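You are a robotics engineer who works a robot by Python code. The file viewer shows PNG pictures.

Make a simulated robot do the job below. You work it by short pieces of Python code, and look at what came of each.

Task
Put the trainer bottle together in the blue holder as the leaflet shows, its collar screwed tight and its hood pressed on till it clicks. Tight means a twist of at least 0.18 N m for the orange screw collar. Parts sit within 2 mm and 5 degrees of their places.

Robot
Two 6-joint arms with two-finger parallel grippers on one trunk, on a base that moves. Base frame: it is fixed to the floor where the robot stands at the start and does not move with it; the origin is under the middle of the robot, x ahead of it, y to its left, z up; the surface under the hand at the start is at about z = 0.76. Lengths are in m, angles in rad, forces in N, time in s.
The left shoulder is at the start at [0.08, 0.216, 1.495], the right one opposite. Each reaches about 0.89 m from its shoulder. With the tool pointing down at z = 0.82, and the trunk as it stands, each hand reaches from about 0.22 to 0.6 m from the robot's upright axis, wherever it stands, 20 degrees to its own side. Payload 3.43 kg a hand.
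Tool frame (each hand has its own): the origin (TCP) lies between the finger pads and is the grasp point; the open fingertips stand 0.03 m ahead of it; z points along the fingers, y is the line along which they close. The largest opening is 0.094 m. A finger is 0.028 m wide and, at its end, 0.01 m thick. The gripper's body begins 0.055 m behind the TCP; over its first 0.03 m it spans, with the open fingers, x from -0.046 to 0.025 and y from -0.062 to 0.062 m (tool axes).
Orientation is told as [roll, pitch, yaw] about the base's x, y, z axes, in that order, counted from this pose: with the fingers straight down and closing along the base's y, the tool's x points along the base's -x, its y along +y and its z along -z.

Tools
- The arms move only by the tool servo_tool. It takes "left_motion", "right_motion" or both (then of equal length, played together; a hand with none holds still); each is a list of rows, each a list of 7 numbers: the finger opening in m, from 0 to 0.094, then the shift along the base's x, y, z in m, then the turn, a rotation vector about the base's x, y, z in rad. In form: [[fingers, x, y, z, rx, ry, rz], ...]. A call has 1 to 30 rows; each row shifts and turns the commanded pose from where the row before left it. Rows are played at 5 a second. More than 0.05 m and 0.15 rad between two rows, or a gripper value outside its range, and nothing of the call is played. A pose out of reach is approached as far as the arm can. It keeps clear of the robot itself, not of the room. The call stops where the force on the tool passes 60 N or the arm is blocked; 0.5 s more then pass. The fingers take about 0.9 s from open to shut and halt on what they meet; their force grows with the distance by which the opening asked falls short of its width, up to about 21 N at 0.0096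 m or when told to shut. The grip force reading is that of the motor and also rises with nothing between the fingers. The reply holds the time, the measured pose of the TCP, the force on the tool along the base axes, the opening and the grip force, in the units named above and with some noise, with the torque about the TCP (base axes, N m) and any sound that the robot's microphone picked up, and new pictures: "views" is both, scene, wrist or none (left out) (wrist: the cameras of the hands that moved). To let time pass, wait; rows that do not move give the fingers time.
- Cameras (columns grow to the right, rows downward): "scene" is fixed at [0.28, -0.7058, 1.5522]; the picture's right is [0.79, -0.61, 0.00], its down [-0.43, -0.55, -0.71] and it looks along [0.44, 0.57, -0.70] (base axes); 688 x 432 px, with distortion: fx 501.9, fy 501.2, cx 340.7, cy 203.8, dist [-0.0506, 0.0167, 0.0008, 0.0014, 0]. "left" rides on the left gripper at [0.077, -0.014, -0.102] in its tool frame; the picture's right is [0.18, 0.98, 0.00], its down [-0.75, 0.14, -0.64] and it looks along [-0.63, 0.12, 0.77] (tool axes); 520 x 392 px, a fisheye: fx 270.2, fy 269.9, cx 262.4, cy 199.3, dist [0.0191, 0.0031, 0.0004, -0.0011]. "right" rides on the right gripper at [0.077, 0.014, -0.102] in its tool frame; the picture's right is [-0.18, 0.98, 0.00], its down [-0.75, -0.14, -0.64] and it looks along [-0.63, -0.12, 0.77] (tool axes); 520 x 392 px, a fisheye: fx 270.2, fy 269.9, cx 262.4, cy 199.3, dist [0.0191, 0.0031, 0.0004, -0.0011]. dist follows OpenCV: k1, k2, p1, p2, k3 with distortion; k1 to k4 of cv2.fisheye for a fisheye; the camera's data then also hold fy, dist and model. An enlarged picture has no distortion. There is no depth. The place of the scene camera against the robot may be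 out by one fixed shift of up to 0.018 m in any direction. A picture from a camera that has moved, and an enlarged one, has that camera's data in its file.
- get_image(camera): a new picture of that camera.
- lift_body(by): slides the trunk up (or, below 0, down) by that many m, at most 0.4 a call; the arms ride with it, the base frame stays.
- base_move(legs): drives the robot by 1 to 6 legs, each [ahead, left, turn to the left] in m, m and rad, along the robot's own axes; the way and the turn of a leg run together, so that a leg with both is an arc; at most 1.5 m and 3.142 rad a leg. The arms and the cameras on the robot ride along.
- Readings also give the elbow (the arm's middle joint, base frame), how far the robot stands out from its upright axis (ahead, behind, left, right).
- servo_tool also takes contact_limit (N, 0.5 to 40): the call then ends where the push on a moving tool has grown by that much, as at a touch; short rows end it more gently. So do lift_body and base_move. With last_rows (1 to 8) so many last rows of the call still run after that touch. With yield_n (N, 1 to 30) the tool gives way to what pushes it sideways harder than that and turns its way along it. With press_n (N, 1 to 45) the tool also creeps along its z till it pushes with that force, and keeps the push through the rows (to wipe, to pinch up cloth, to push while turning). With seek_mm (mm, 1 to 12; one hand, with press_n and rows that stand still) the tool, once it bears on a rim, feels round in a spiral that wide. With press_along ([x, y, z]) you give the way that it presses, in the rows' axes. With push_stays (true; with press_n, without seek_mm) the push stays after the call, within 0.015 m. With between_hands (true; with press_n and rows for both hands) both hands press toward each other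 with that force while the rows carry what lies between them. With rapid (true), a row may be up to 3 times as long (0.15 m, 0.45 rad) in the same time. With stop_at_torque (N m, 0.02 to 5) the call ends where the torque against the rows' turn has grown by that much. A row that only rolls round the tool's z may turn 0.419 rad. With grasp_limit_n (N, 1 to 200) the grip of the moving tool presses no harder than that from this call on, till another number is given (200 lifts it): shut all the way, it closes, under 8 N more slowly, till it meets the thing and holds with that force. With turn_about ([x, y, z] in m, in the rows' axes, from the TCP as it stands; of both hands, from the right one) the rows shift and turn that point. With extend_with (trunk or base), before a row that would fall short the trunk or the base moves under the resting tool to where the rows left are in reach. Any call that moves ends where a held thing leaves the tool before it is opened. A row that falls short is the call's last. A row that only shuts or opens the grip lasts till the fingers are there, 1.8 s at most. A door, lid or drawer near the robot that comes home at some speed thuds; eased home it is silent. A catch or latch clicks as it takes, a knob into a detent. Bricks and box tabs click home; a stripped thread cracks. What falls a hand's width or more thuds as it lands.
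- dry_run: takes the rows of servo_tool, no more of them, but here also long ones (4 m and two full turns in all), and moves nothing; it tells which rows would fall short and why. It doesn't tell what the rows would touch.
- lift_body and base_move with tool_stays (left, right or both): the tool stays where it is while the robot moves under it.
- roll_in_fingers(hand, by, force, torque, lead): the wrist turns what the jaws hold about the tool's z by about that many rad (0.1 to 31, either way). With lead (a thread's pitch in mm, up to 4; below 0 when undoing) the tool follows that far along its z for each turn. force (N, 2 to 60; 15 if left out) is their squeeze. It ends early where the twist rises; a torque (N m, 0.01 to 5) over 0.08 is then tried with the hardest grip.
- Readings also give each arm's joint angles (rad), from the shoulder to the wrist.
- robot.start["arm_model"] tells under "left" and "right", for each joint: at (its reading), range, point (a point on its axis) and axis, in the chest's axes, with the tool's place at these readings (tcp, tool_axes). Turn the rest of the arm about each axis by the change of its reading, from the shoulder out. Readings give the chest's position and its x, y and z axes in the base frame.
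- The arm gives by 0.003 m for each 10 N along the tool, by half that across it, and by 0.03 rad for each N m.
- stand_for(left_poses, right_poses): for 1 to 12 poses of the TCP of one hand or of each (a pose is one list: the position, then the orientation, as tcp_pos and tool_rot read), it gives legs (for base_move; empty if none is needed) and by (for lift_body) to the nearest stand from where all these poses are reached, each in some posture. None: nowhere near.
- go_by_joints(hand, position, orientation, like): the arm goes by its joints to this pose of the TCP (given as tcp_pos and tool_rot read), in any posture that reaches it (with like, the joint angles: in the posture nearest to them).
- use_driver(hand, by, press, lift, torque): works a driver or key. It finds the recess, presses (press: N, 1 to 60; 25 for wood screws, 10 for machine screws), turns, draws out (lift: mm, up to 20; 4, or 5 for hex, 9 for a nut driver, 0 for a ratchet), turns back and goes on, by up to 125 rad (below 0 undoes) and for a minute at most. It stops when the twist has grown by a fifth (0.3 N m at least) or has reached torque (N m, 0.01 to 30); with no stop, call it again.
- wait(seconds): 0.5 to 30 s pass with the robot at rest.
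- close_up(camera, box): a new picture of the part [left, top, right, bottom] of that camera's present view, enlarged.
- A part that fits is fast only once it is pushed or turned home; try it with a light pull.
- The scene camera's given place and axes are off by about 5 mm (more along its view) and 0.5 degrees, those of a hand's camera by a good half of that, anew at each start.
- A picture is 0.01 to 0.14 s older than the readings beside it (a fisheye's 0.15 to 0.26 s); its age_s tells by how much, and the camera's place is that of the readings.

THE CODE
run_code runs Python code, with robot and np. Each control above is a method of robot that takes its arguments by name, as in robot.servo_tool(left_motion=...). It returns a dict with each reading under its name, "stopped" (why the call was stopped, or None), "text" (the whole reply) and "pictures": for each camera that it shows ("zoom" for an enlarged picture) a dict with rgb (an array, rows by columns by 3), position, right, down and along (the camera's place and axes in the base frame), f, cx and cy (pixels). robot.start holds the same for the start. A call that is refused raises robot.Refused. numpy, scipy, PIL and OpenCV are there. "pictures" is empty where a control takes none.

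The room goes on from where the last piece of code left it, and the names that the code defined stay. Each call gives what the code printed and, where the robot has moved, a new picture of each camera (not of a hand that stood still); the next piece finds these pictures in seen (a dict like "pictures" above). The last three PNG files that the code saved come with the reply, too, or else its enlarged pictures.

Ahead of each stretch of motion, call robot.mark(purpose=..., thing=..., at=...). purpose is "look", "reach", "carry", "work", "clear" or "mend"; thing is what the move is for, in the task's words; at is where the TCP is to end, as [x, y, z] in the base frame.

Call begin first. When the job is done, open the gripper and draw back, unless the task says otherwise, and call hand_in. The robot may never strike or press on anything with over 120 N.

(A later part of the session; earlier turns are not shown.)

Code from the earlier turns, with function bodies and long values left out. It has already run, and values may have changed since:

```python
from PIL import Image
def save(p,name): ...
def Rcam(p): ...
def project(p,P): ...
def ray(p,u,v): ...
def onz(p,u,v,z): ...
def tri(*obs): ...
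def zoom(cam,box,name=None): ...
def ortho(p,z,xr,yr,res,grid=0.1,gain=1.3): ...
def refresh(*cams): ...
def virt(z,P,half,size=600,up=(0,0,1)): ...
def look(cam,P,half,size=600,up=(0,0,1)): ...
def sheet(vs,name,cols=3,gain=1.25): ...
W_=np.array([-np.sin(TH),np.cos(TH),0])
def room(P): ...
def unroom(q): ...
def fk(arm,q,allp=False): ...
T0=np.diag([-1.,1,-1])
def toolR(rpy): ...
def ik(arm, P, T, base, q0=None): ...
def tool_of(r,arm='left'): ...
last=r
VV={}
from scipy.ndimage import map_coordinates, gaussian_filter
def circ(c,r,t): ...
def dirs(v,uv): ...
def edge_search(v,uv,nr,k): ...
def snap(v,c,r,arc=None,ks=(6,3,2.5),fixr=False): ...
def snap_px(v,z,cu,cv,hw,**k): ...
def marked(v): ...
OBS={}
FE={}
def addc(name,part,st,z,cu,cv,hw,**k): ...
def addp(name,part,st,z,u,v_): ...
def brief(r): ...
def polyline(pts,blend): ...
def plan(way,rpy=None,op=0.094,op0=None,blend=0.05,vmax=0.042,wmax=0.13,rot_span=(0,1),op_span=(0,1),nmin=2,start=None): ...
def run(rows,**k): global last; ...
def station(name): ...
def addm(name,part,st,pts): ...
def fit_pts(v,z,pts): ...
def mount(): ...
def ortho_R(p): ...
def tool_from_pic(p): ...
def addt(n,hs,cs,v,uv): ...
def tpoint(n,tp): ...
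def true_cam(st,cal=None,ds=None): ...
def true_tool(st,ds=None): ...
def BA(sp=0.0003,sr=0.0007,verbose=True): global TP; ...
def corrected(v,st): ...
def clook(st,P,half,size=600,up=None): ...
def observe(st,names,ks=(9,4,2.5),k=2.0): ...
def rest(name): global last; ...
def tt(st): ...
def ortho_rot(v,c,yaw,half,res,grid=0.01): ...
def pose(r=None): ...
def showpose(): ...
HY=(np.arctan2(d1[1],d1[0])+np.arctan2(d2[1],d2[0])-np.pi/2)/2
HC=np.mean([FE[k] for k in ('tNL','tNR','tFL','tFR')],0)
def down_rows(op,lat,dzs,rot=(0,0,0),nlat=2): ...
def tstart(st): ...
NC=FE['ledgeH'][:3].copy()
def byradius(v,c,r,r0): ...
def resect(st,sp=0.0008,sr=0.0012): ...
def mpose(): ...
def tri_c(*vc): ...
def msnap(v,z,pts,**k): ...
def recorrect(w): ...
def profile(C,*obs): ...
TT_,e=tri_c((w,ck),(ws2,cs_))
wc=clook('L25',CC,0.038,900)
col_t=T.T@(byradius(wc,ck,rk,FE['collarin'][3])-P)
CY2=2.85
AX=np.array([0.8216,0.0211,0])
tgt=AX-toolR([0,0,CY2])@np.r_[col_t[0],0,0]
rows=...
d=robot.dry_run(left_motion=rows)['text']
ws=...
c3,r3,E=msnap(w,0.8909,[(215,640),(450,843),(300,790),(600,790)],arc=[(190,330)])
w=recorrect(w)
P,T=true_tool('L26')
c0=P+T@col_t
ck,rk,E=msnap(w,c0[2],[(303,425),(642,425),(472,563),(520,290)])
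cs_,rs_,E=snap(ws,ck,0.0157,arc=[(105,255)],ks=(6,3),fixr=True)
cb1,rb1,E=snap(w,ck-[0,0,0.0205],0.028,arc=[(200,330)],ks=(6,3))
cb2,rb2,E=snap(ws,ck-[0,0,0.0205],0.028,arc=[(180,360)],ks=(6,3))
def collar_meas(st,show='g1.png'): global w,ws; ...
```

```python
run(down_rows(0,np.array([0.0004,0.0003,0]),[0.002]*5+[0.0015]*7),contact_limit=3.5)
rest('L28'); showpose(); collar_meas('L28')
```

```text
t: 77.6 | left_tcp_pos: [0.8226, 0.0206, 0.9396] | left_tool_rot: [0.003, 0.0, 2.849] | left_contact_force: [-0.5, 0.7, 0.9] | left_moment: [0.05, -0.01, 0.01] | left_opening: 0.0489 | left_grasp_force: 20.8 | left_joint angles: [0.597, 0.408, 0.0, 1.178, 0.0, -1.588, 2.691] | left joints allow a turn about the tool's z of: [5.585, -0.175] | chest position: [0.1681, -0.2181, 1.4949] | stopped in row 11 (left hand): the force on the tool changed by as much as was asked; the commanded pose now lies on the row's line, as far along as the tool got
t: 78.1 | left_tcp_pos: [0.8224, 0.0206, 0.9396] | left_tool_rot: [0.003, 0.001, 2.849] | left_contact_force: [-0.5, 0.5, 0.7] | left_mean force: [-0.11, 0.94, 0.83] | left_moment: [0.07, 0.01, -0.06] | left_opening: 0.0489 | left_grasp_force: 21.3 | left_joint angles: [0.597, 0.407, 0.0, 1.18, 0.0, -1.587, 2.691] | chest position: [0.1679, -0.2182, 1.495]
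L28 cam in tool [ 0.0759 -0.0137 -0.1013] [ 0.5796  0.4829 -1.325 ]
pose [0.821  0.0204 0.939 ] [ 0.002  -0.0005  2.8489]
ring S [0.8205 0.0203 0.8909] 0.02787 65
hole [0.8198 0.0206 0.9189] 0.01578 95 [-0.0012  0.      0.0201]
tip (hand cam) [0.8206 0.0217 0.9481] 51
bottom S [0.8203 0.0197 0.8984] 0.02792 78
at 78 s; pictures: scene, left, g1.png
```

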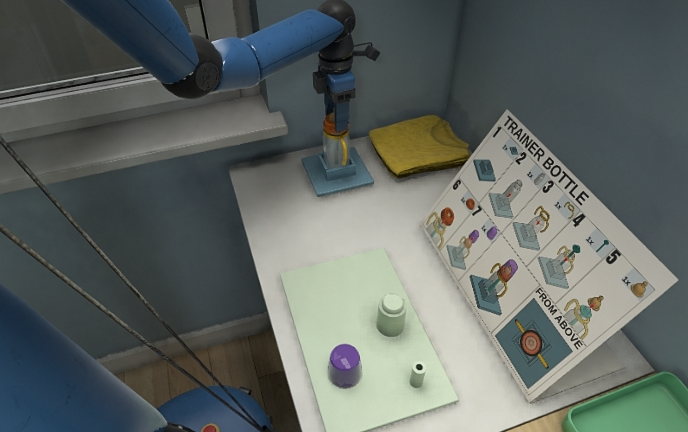

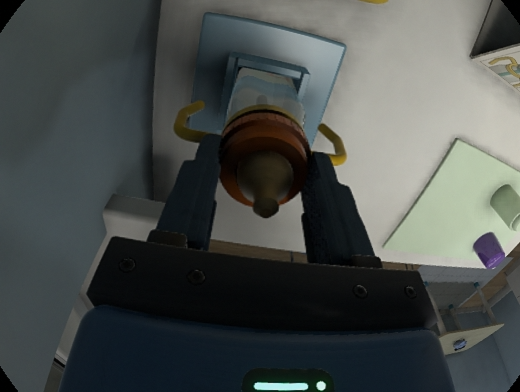

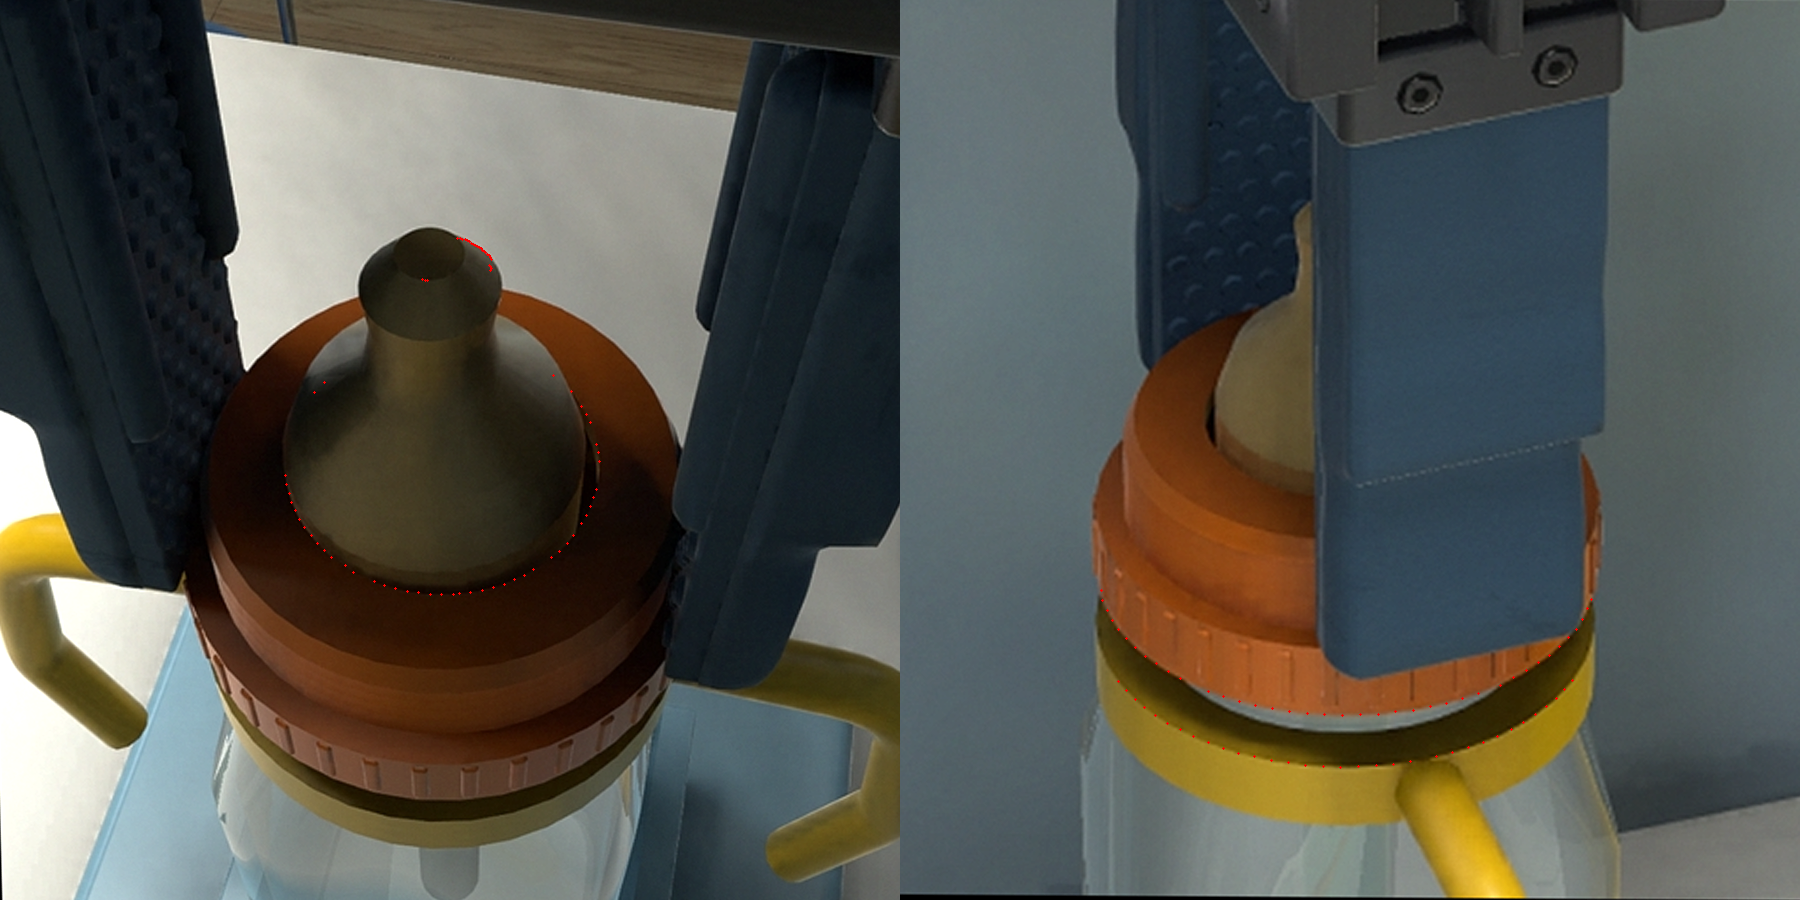

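```python
robot.mark(purpose='work',thing='orange screw collar',at=[0.8216,0.0211,0.933])
def about():
    P,R_=mpose(); return (R_.as_matrix()@T0@np.r_[col_t[0],0,0]*[1,1,0]).tolist()
rows=[[0,0.00017,0.0003,0,0,0,-a] for a in (0.06,0.12,0.145)]+[[0,0,0,0,0,0,-0.145]]*11
run(rows,press_n=4,stop_at_torque=0.13,turn_about=about())
rest('L29'); showpose(); collar_meas('L29')
```

```text
t: 81.4 | left_tcp_pos: [0.8194, 0.022, 0.9375] | left_tool_rot: [0.003, -0.001, 0.924] | left_contact_force: [0.5, 1.4, 3.5] | left_moment: [0.12, -0.11, 0.03] | left_opening: 0.0489 | left_grasp_force: 20.4 | left_joint angles: [0.595, 0.401, 0.0, 1.183, -0.003, -1.585, 0.77] | left joints allow a turn about the tool's z of: [3.665, -2.094] | chest position: [0.1675, -0.2183, 1.4949]
t: 82.0 | left_tcp_pos: [0.8193, 0.022, 0.9375] | left_tool_rot: [0.003, -0.001, 0.924] | left_contact_force: [1.2, -0.3, 3.6] | left_mean force: [0.9, 0.78, 3.23] | left_moment: [0.06, -0.06, 0.04] | left_opening: 0.0489 | left_grasp_force: 21.1 | left_joint angles: [0.595, 0.401, 0.0, 1.185, -0.005, -1.585, 0.77] | chest position: [0.1676, -0.2183, 1.495]
L29 cam in tool [ 0.0785 -0.0158 -0.1009] [ 0.5824  0.4846 -1.3238]
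pose [0.8198 0.0204 0.9368] [ 0.0027 -0.0055  0.9247]
ring S [0.8201 0.021  0.8909] 0.02784 62
hole [0.8204 0.0213 0.9167] 0.01566 91 [-0.001  -0.      0.0201]
tip (hand cam) [0.8201 0.0204 0.9481] 157
bottom S [0.8207 0.0215 0.8962] 0.02793 73
at 82 s; pictures: scene, left, g1.png
```

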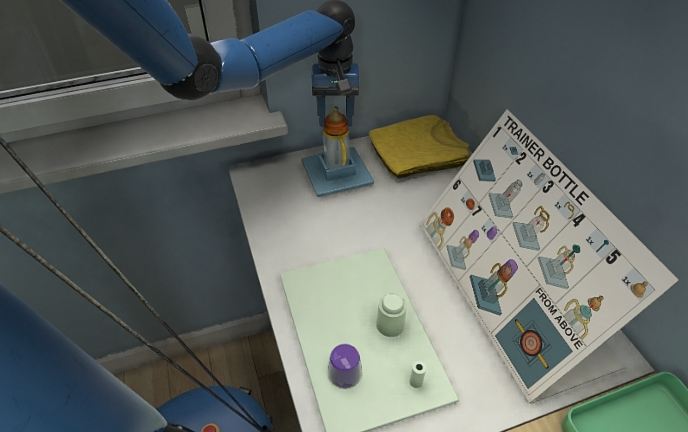

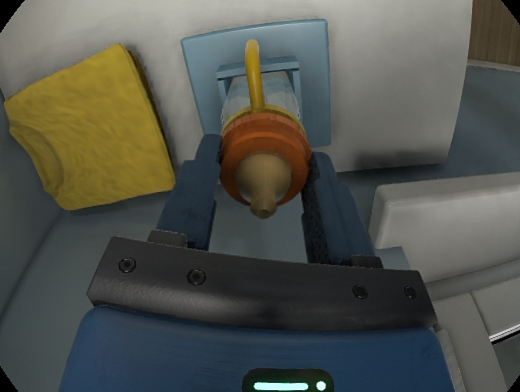

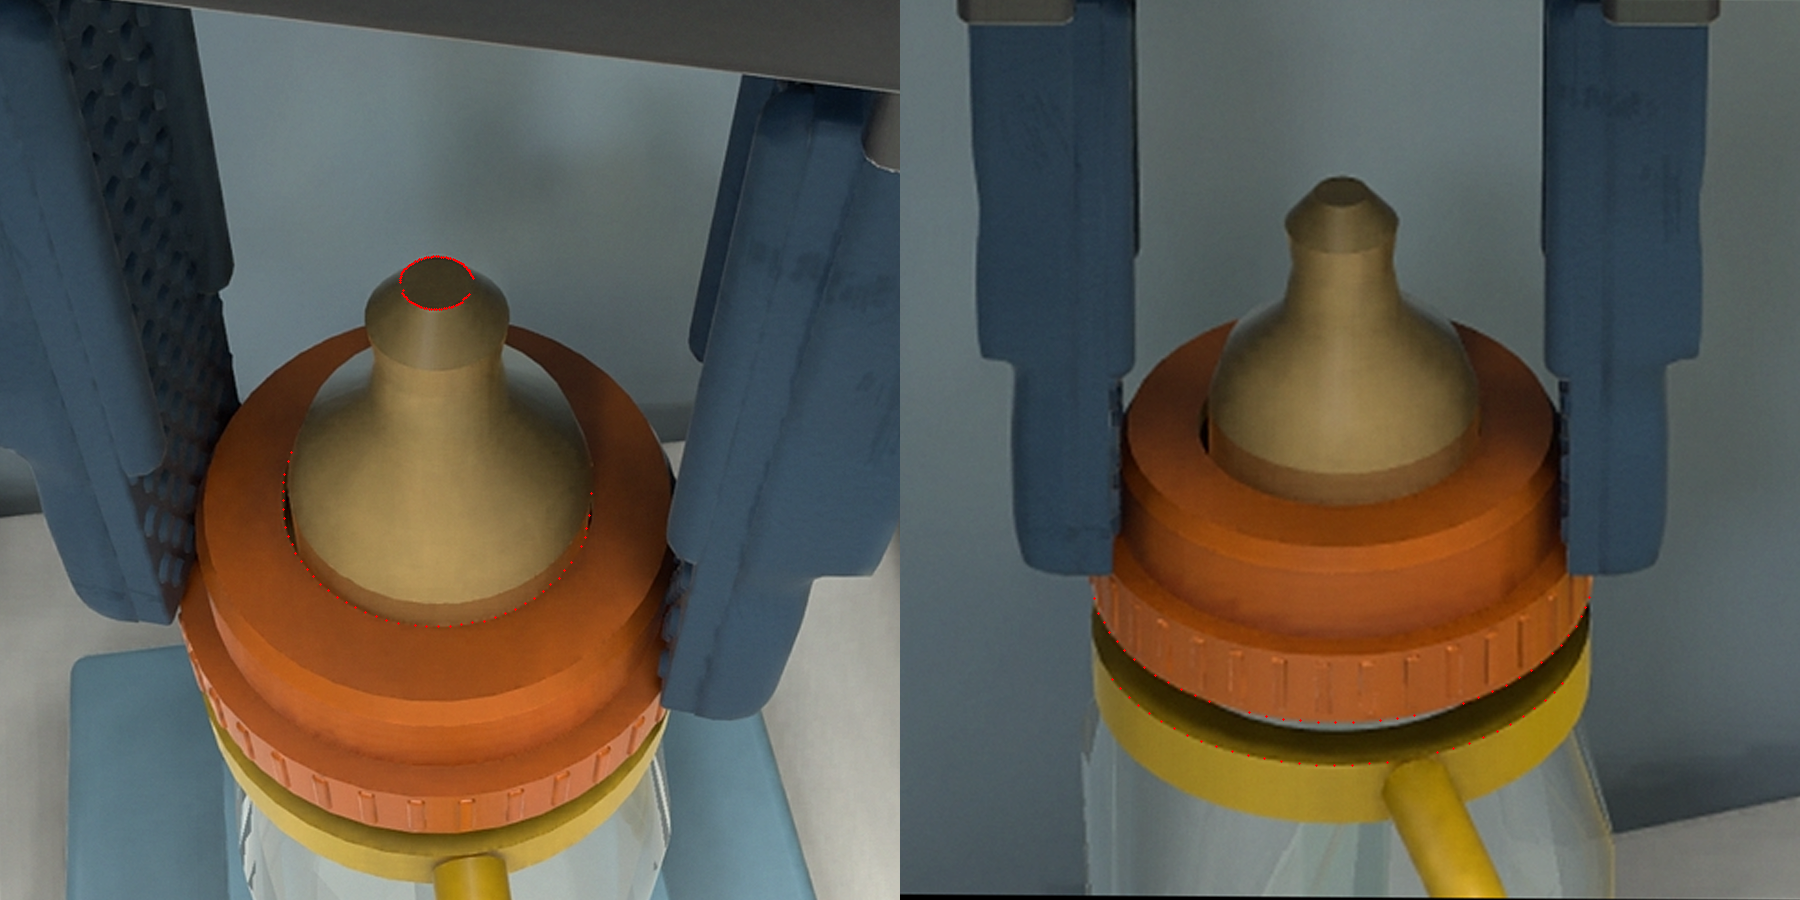

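```python
rows=[[0,0.00025,0.0001,0,0,0,-a] for a in (0.08,0.145,0.145)]+[[0,0,0,0,0,0,-0.145]]*12+[[0,0,0,0,0,0,-0.08]]
run(rows,press_n=3,stop_at_torque=0.13,turn_about=about())
rest('L30'); showpose(); collar_meas('L30')
```

```text
t: 85.6 | left_tcp_pos: [0.8194, 0.0229, 0.9363] | left_tool_rot: [0.007, 0.0, -1.264] | left_contact_force: [0.3, 0.5, 1.8] | left_moment: [0.01, -0.04, 0.02] | left_opening: 0.0489 | left_grasp_force: 21.1 | left_joint angles: [0.6, 0.4, 0.0, 1.18, -0.003, -1.574, -1.426] | left joints allow a turn about the tool's z of: [1.571, -4.363] | chest position: [0.1679, -0.2183, 1.4949]
t: 86.1 | left_tcp_pos: [0.8194, 0.0228, 0.9363] | left_tool_rot: [0.007, 0.002, -1.264] | left_contact_force: [0.6, -0.6, 1.0] | left_mean force: [0.11, 0.38, 1.28] | left_moment: [0.0, -0.02, 0.02] | left_opening: 0.0489 | left_grasp_force: 20.9 | left_joint angles: [0.6, 0.401, 0.0, 1.18, -0.003, -1.574, -1.424] | chest position: [0.1678, -0.2183, 1.4949]
L30 cam in tool [ 0.0763 -0.013  -0.1019] [ 0.5824  0.4807 -1.3228]
pose [0.8213 0.0225 0.9364] [ 0.0084  0.     -1.2611]
ring S [0.8209 0.0215 0.8909] 0.02799 63
hole [0.8218 0.0214 0.9163] 0.01576 94 [-0.0012 -0.      0.0201]
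tip (hand cam) [0.8221 0.0199 0.9481] 168
bottom S [0.8206 0.0208 0.8958] 0.02796 77
at 86 s; pictures: scene, left, g1.png
```

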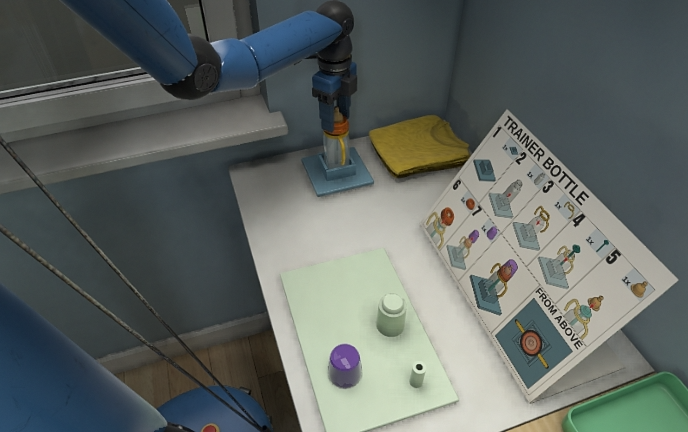

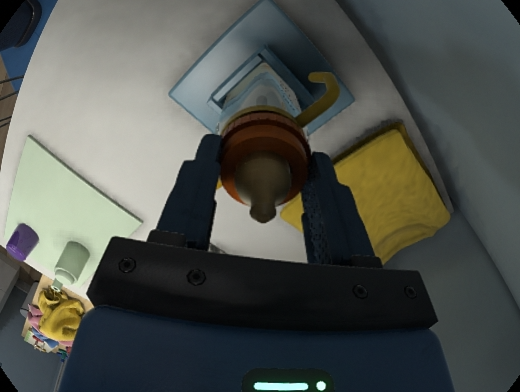

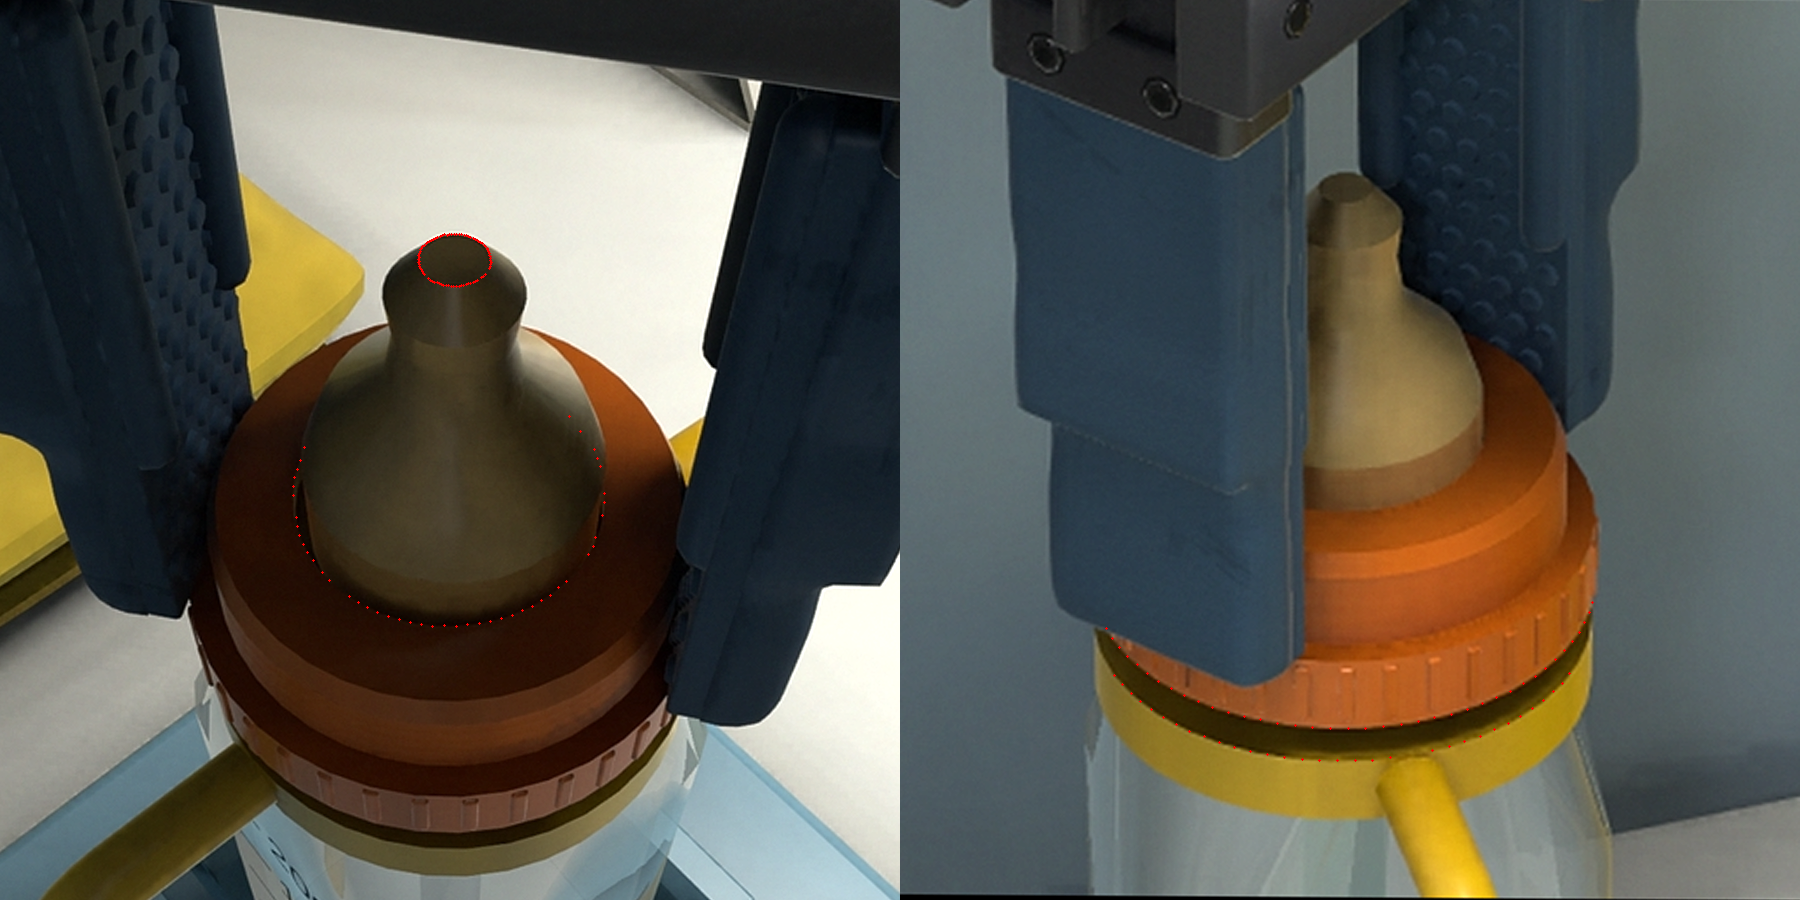

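```python
wS=clook('S',NC-[0,0,0.04],0.085,900); wh=clook('L30',NC+0.02*W_-[0,0,0.02],0.07,900)
sheet([wh,wS],'g1.png',2,1.7)
sheet([ortho_rot(wh,np.r_[0.8218,0.0214,0.8869],HY,0.07,0.00016),ortho_rot(wS,np.r_[0.8209,0.0215,0.8869],HY,0.07,0.00016)],'g2.png',2,1.7)
for n in ('tNL','tNR','tFR','bNR'): print(n,project(wS,FE[n]))
```

```text
tNL [218.5311 543.0708]
tNR [326.9887 768.1977]
tFR [684.5703 690.3269]
bNR [328.8859 884.7042]
at 86 s; pictures: g1.png, g2.png
```

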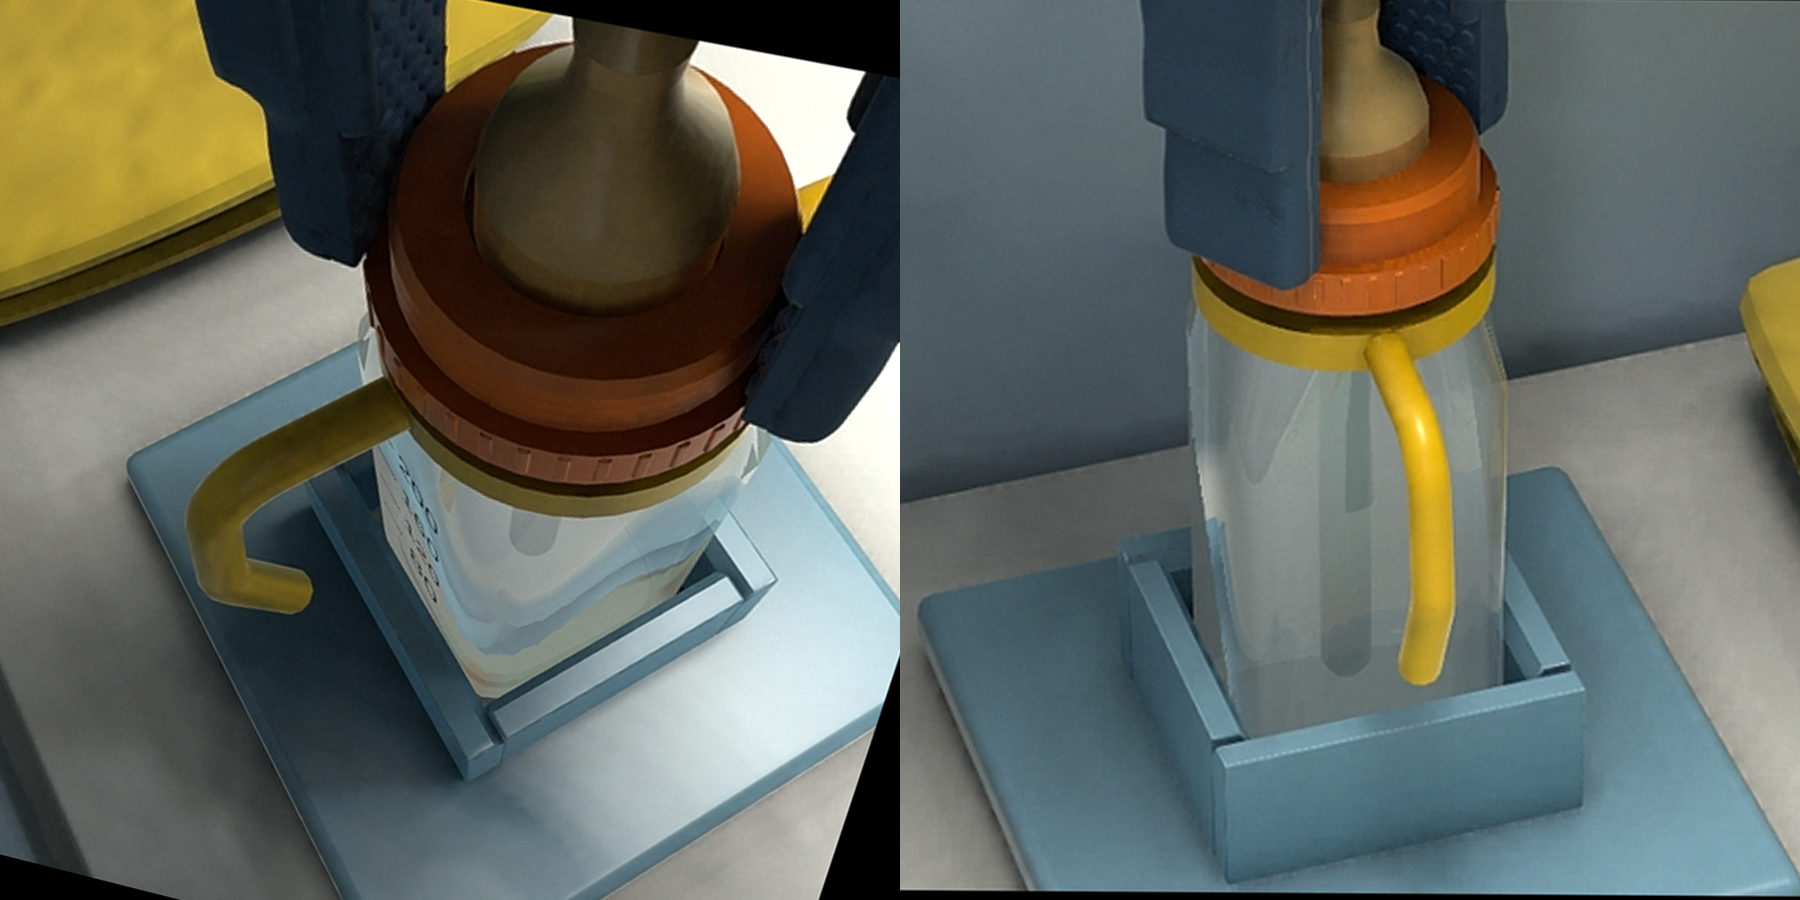

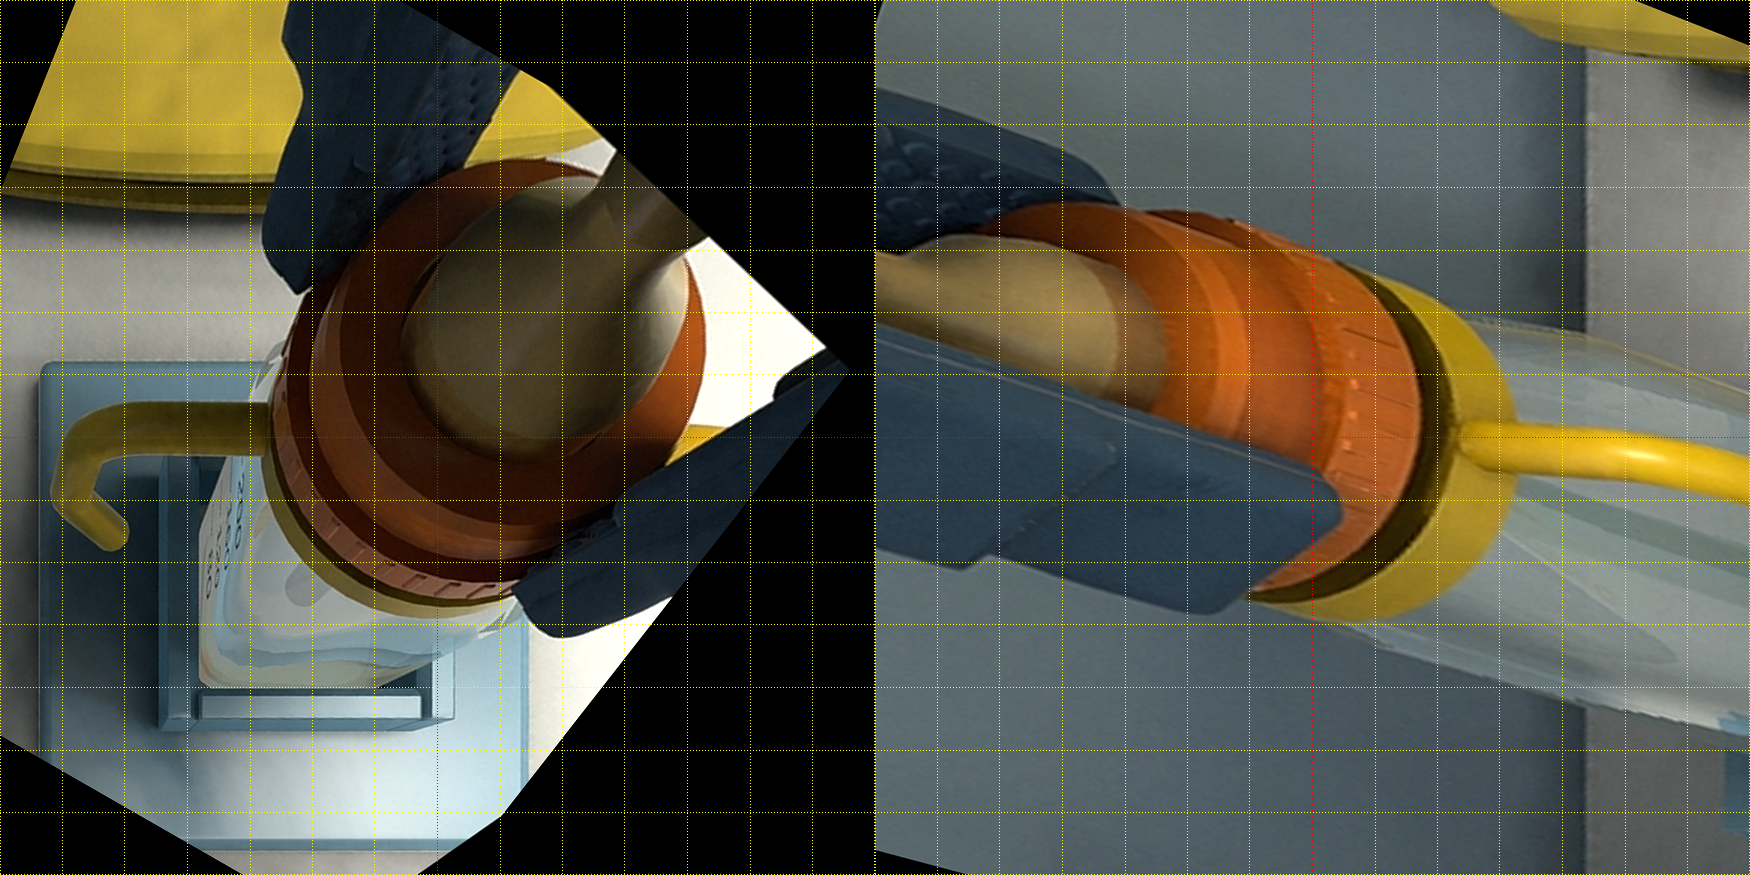

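```python
def wind_back(to,shift):
    y=mpose()[1].as_euler('xyz')[2]; a=to-y-0.28; n=int(np.ceil(a/0.4))
    rows=[[0.063,0,0,0,0,0,0],[0.063,*(np.array(shift)/2),0,0,0.14]]+[[0.063,0,0,0,0,0,a/n]]*n+[[0.063,*(np.array(shift)/2),0,0,0.14]]
    run(np.array(rows,float).tolist())
robot.mark(purpose='work',thing='orange screw collar',at=[0.8213,0.0213,0.934])
wind_back(2.87,[0.0008,-0.001,0.0008])
rest('L31'); showpose()
def free_meas(st,ztop):
    global w,ws
    w=clook(st,NC+[0,0,0.035],0.044,900); ws=clook('S',NC+[0,0,0.03],0.05,900)
    c3,r3,E=snap(ws,FE['ringH'][:3],0.028,arc=[(195,345)],ks=(8,3)); print('ring S',c3,round(r3,5),len(E))
    P,T=true_tool(st)
    best=None
    for dx in (-1.5,0,1.5):
        for dy in (-1.5,0,1.5):
            w['marks']=[]; ck,rk,E=snap(w,np.r_[c3[0]+dx/1000,c3[1]+dy/1000,ztop],0.0237,arc=[(30,65),(115,150),(200,340)],ks=(8,3),fixr=True)
            if best is None or len(E)>len(best[2]): best=(ck,rk,E)
    ck,rk,E=best; w['marks']=[E]; print('collar top',ck,len(E),'in tool',T.T@(ck-P))
    sheet([marked(w),marked(ws)],'g1.png',2,1.7); return T.T@(ck-P)
e=free_meas('L31',0.9158)
```

```text
t: 89.3 | left_tcp_pos: [0.8217, 0.021, 0.9363] | left_tool_rot: [-0.003, -0.001, 2.87] | left_contact_force: [-0.1, 0.6, -0.8] | left_moment: [0.0, 0.0, -0.01] | left_opening: 0.0627 | left_grasp_force: 0.1 | left_joint angles: [0.599, 0.41, 0.0, 1.168, -0.002, -1.578, 2.712] | left joints allow a turn about the tool's z of: [5.585, -0.175] | chest position: [0.1681, -0.2182, 1.4949]
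t: 89.8 | left_tcp_pos: [0.8217, 0.0212, 0.9363] | left_tool_rot: [-0.002, -0.003, 2.866] | left_contact_force: [0.2, 0.3, -0.3] | left_mean force: [-0.04, 0.14, 0.02] | left_moment: [-0.04, -0.01, -0.01] | left_opening: 0.0627 | left_grasp_force: 0.0 | left_joint angles: [0.599, 0.41, 0.0, 1.168, -0.002, -1.576, 2.707] | chest position: [0.168, -0.2182, 1.4949]
L31 cam in tool [ 0.0775 -0.0149 -0.1018] [ 0.5759  0.479  -1.3257]
pose [0.8227 0.0216 0.9358] [-0.0034  0.0004  2.8663]
ring S [0.8209 0.0215 0.8909] 0.028 63
collar top [0.8218 0.0219 0.9158] 60 in tool [-0.001   0.0001  0.02  ]
at 90 s; pictures: scene, left, g1.png
```

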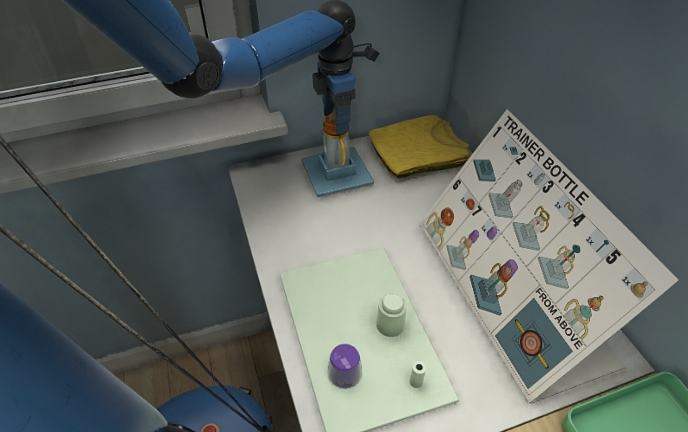

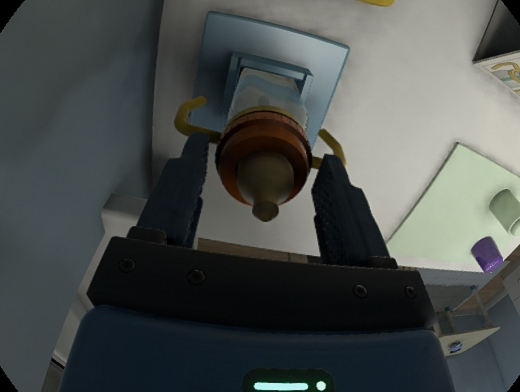

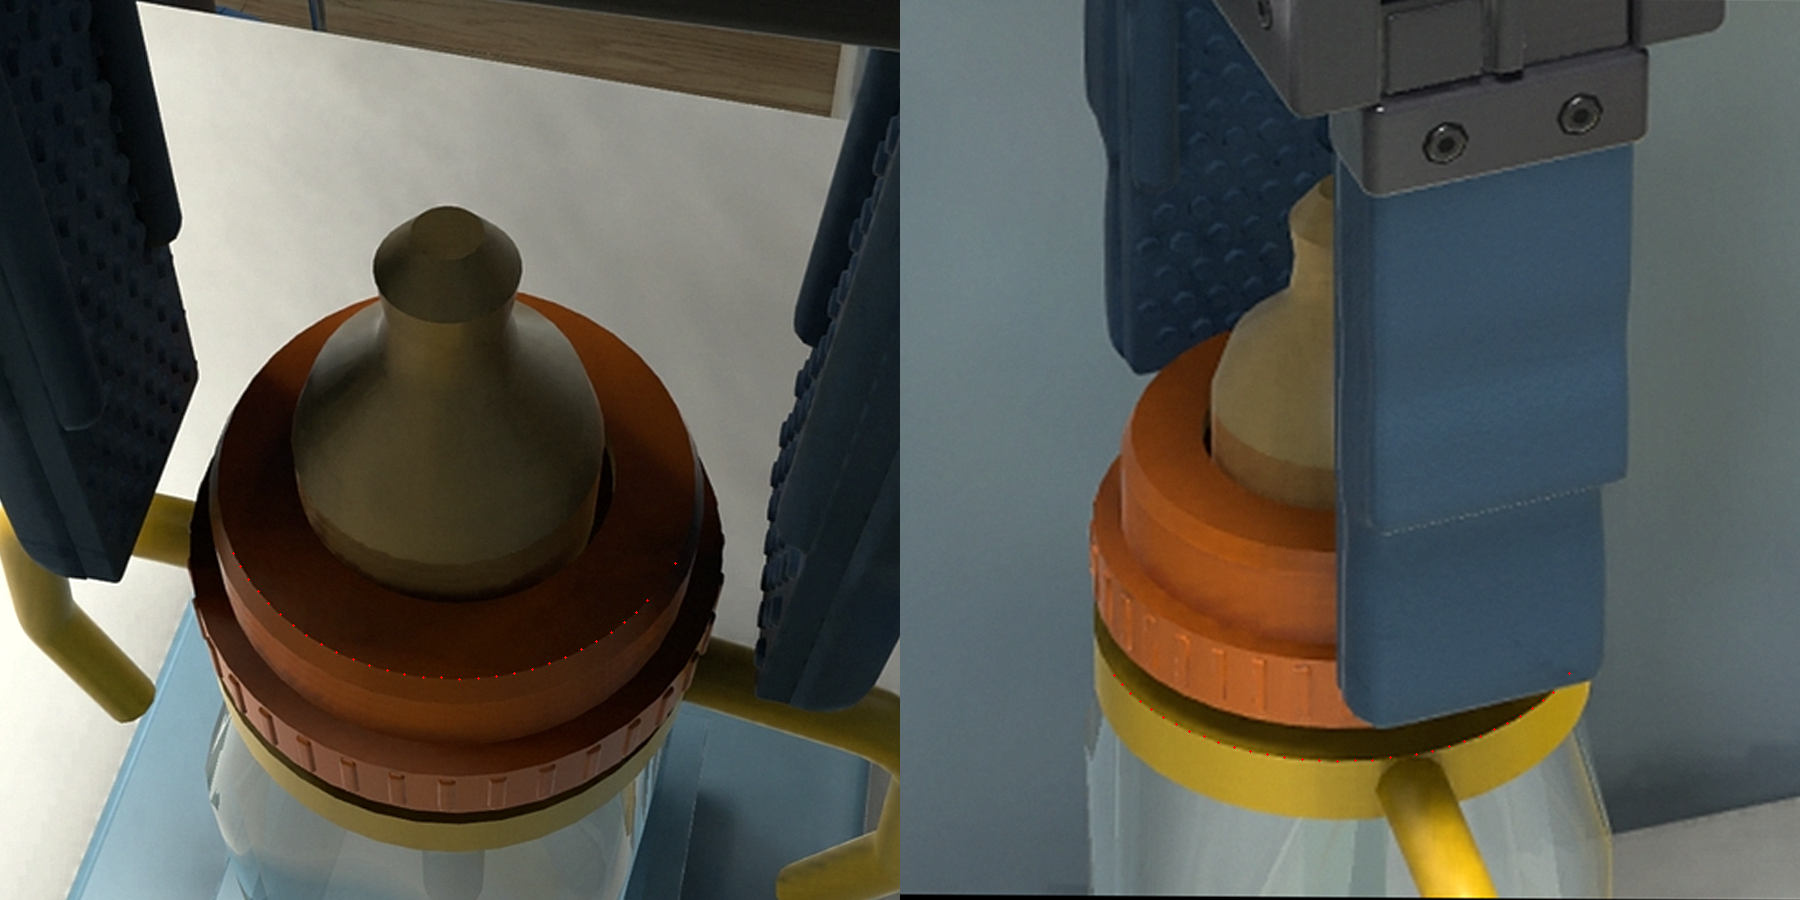

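```python
col_t=np.array([-0.001,0,0.020])
run([[0,0,0,0,0,0,0]],grasp_limit_n=9)
if 0.047<last['left_opening']<0.052:
    rows=[[0,0,0,0,0,0,-0.07]]+[[0,0,0,0,0,0,-0.143]]*28+[[0,0,0,0,0,0,-0.07]]
    run(rows,press_n=3,stop_at_torque=0.11,turn_about=about())
    rest('L32'); showpose(); collar_meas('L32')
```

```text
t: 91.2 | left_tcp_pos: [0.8219, 0.0213, 0.9363] | left_tool_rot: [-0.002, -0.003, 2.866] | left_contact_force: [0.1, 0.5, 1.0] | left_mean force: [0.27, 0.03, 0.09] | left_moment: [0.04, 0.02, 0.02] | left_opening: 0.0493 | left_grasp_force: 8.6 | left_joint angles: [0.599, 0.41, 0.0, 1.164, -0.002, -1.576, 2.707] | left joints allow a turn about the tool's z of: [5.585, -0.175] | chest position: [0.1679, -0.2184, 1.495]
t: 97.6 | left_tcp_pos: [0.8192, 0.0217, 0.9334] | left_tool_rot: [0.01, 0.0, -1.275] | left_contact_force: [1.5, -0.3, 2.9] | left_moment: [-0.03, -0.07, -0.01] | left_opening: 0.0493 | left_grasp_force: 8.4 | left_joint angles: [0.602, 0.4, 0.0, 1.173, 0.0, -1.564, -1.44] | left joints allow a turn about the tool's z of: [1.571, -4.363] | chest position: [0.1676, -0.2185, 1.495]
t: 98.1 | left_tcp_pos: [0.8192, 0.0218, 0.9334] | left_tool_rot: [0.009, 0.001, -1.278] | left_contact_force: [0.5, -0.3, 3.6] | left_mean force: [1.15, -0.46, 3.58] | left_moment: [-0.06, -0.02, 0.02] | left_opening: 0.0493 | left_grasp_force: 8.9 | left_joint angles: [0.602, 0.4, 0.0, 1.173, 0.0, -1.564, -1.44] | chest position: [0.1677, -0.2185, 1.495]
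L32 cam in tool [ 0.079  -0.0124 -0.1012] [ 0.5815  0.4825 -1.3232]
pose [0.8208 0.0241 0.9329] [ 0.009  -0.0016 -1.2762]
ring S [0.8206 0.0221 0.8909] 0.02791 63
hole [0.8212 0.0232 0.9129] 0.01571 68 [-0.0009 -0.0001  0.02  ]
tip (hand cam) [0.8203 0.0194 0.9481] 17
bottom S [0.821  0.0224 0.8924] 0.02804 72
at 98 s; pictures: scene, left, g1.png
```

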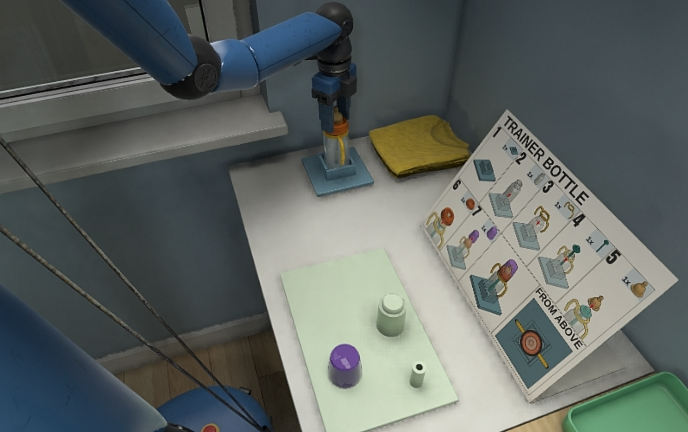

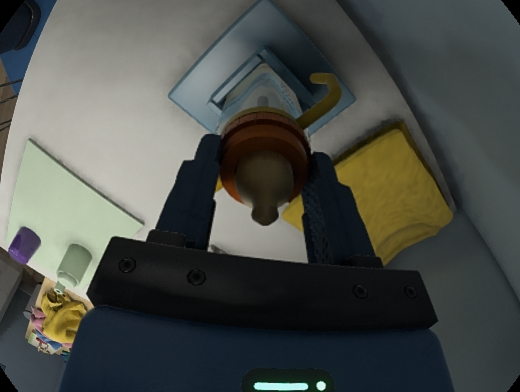

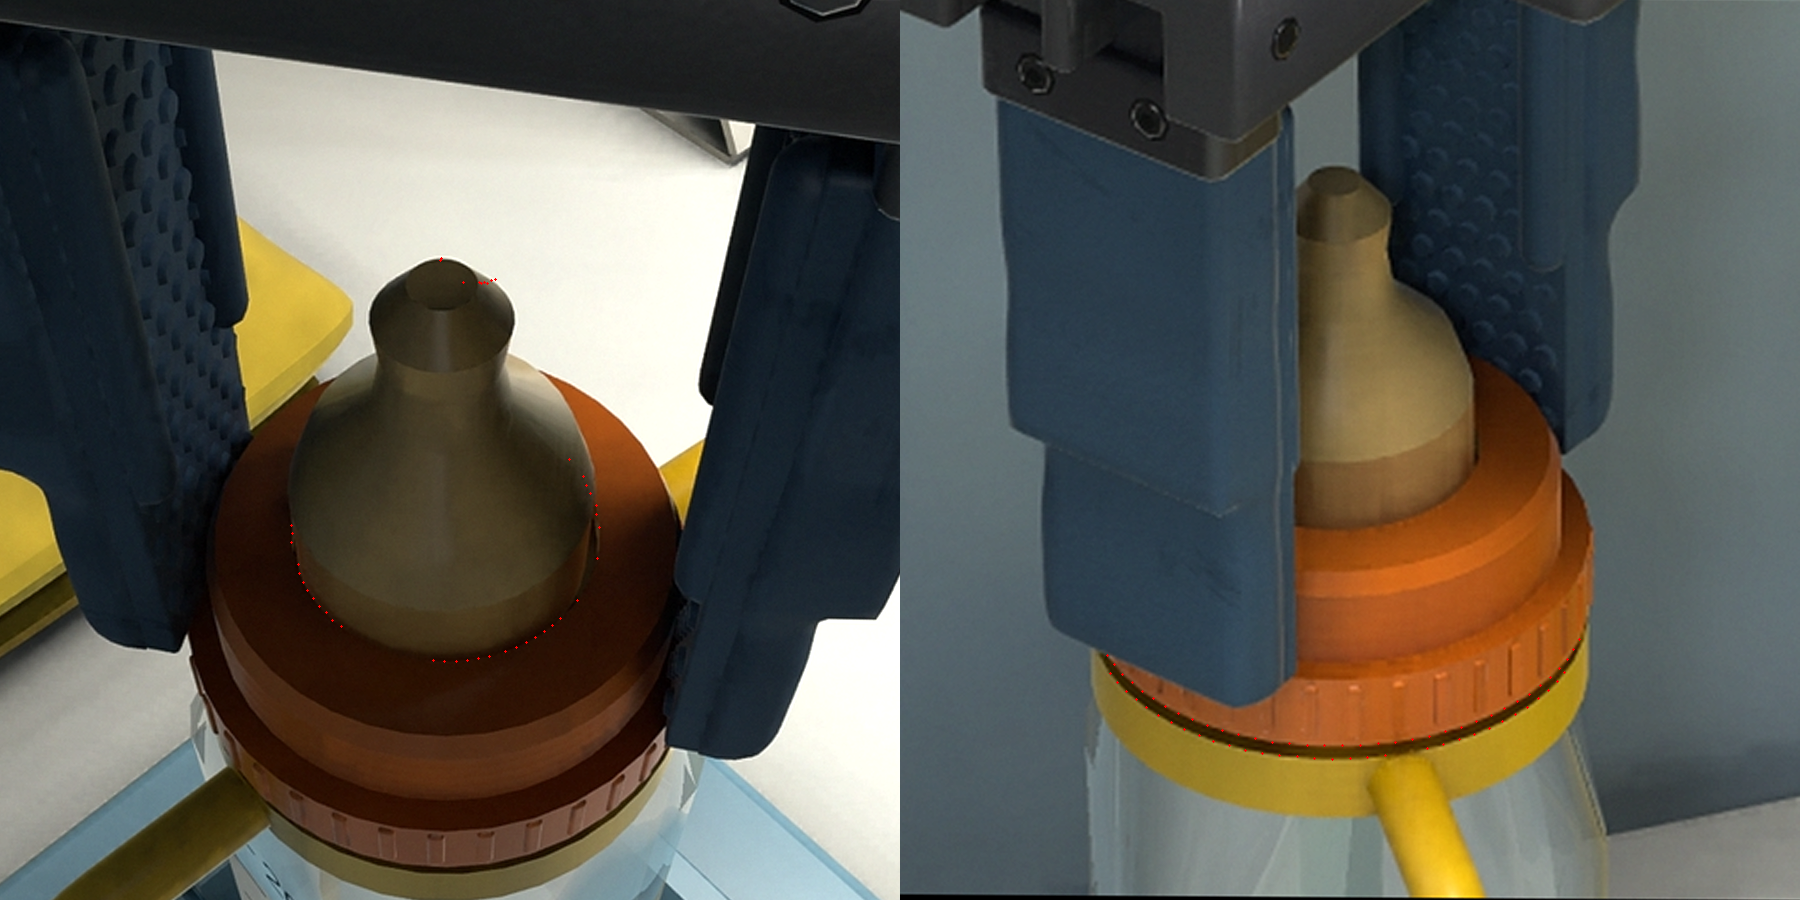

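```python
wm=clook('L32',np.r_[NC[:2],0.835]+0.027*W_,0.03,900)
w0=corrected(VV['bottle','L0'],'L0')
w0v=virt(w0,np.r_[FE['ledge'][:2],0.83]+0.027*np.array([0.565,0.825,0]),0.03,900)
sheet([wm,w0v],'g1.png',2,1.5)
wh=clook('L32',NC+0.02*W_-[0,0,0.02],0.07,900); wS=clook('S',NC-[0,0,0.04],0.07,900)
sheet([ortho_rot(wh,np.r_[0.8212,0.0232,0.8869],HY,0.07,0.00016),ortho_rot(wS,np.r_[0.8206,0.0221,0.8869],HY,0.07,0.00016)],'g2.png',2,1.7)
wf=clook('S',np.r_[NC[:2],0.785],0.045,900)
im=ortho_rot(wf,np.r_[HC[:2],0.776],HY,0.04,0.0001,0).astype(float); g=gaussian_filter(im.mean(2),2); g=np.clip((g-gaussian_filter(g,25))*14+128,0,255)
Image.fromarray(g.astype(np.uint8)).save('g3.png')
```

```text
at 98 s; pictures: g1.png, g2.png, g3.png
```

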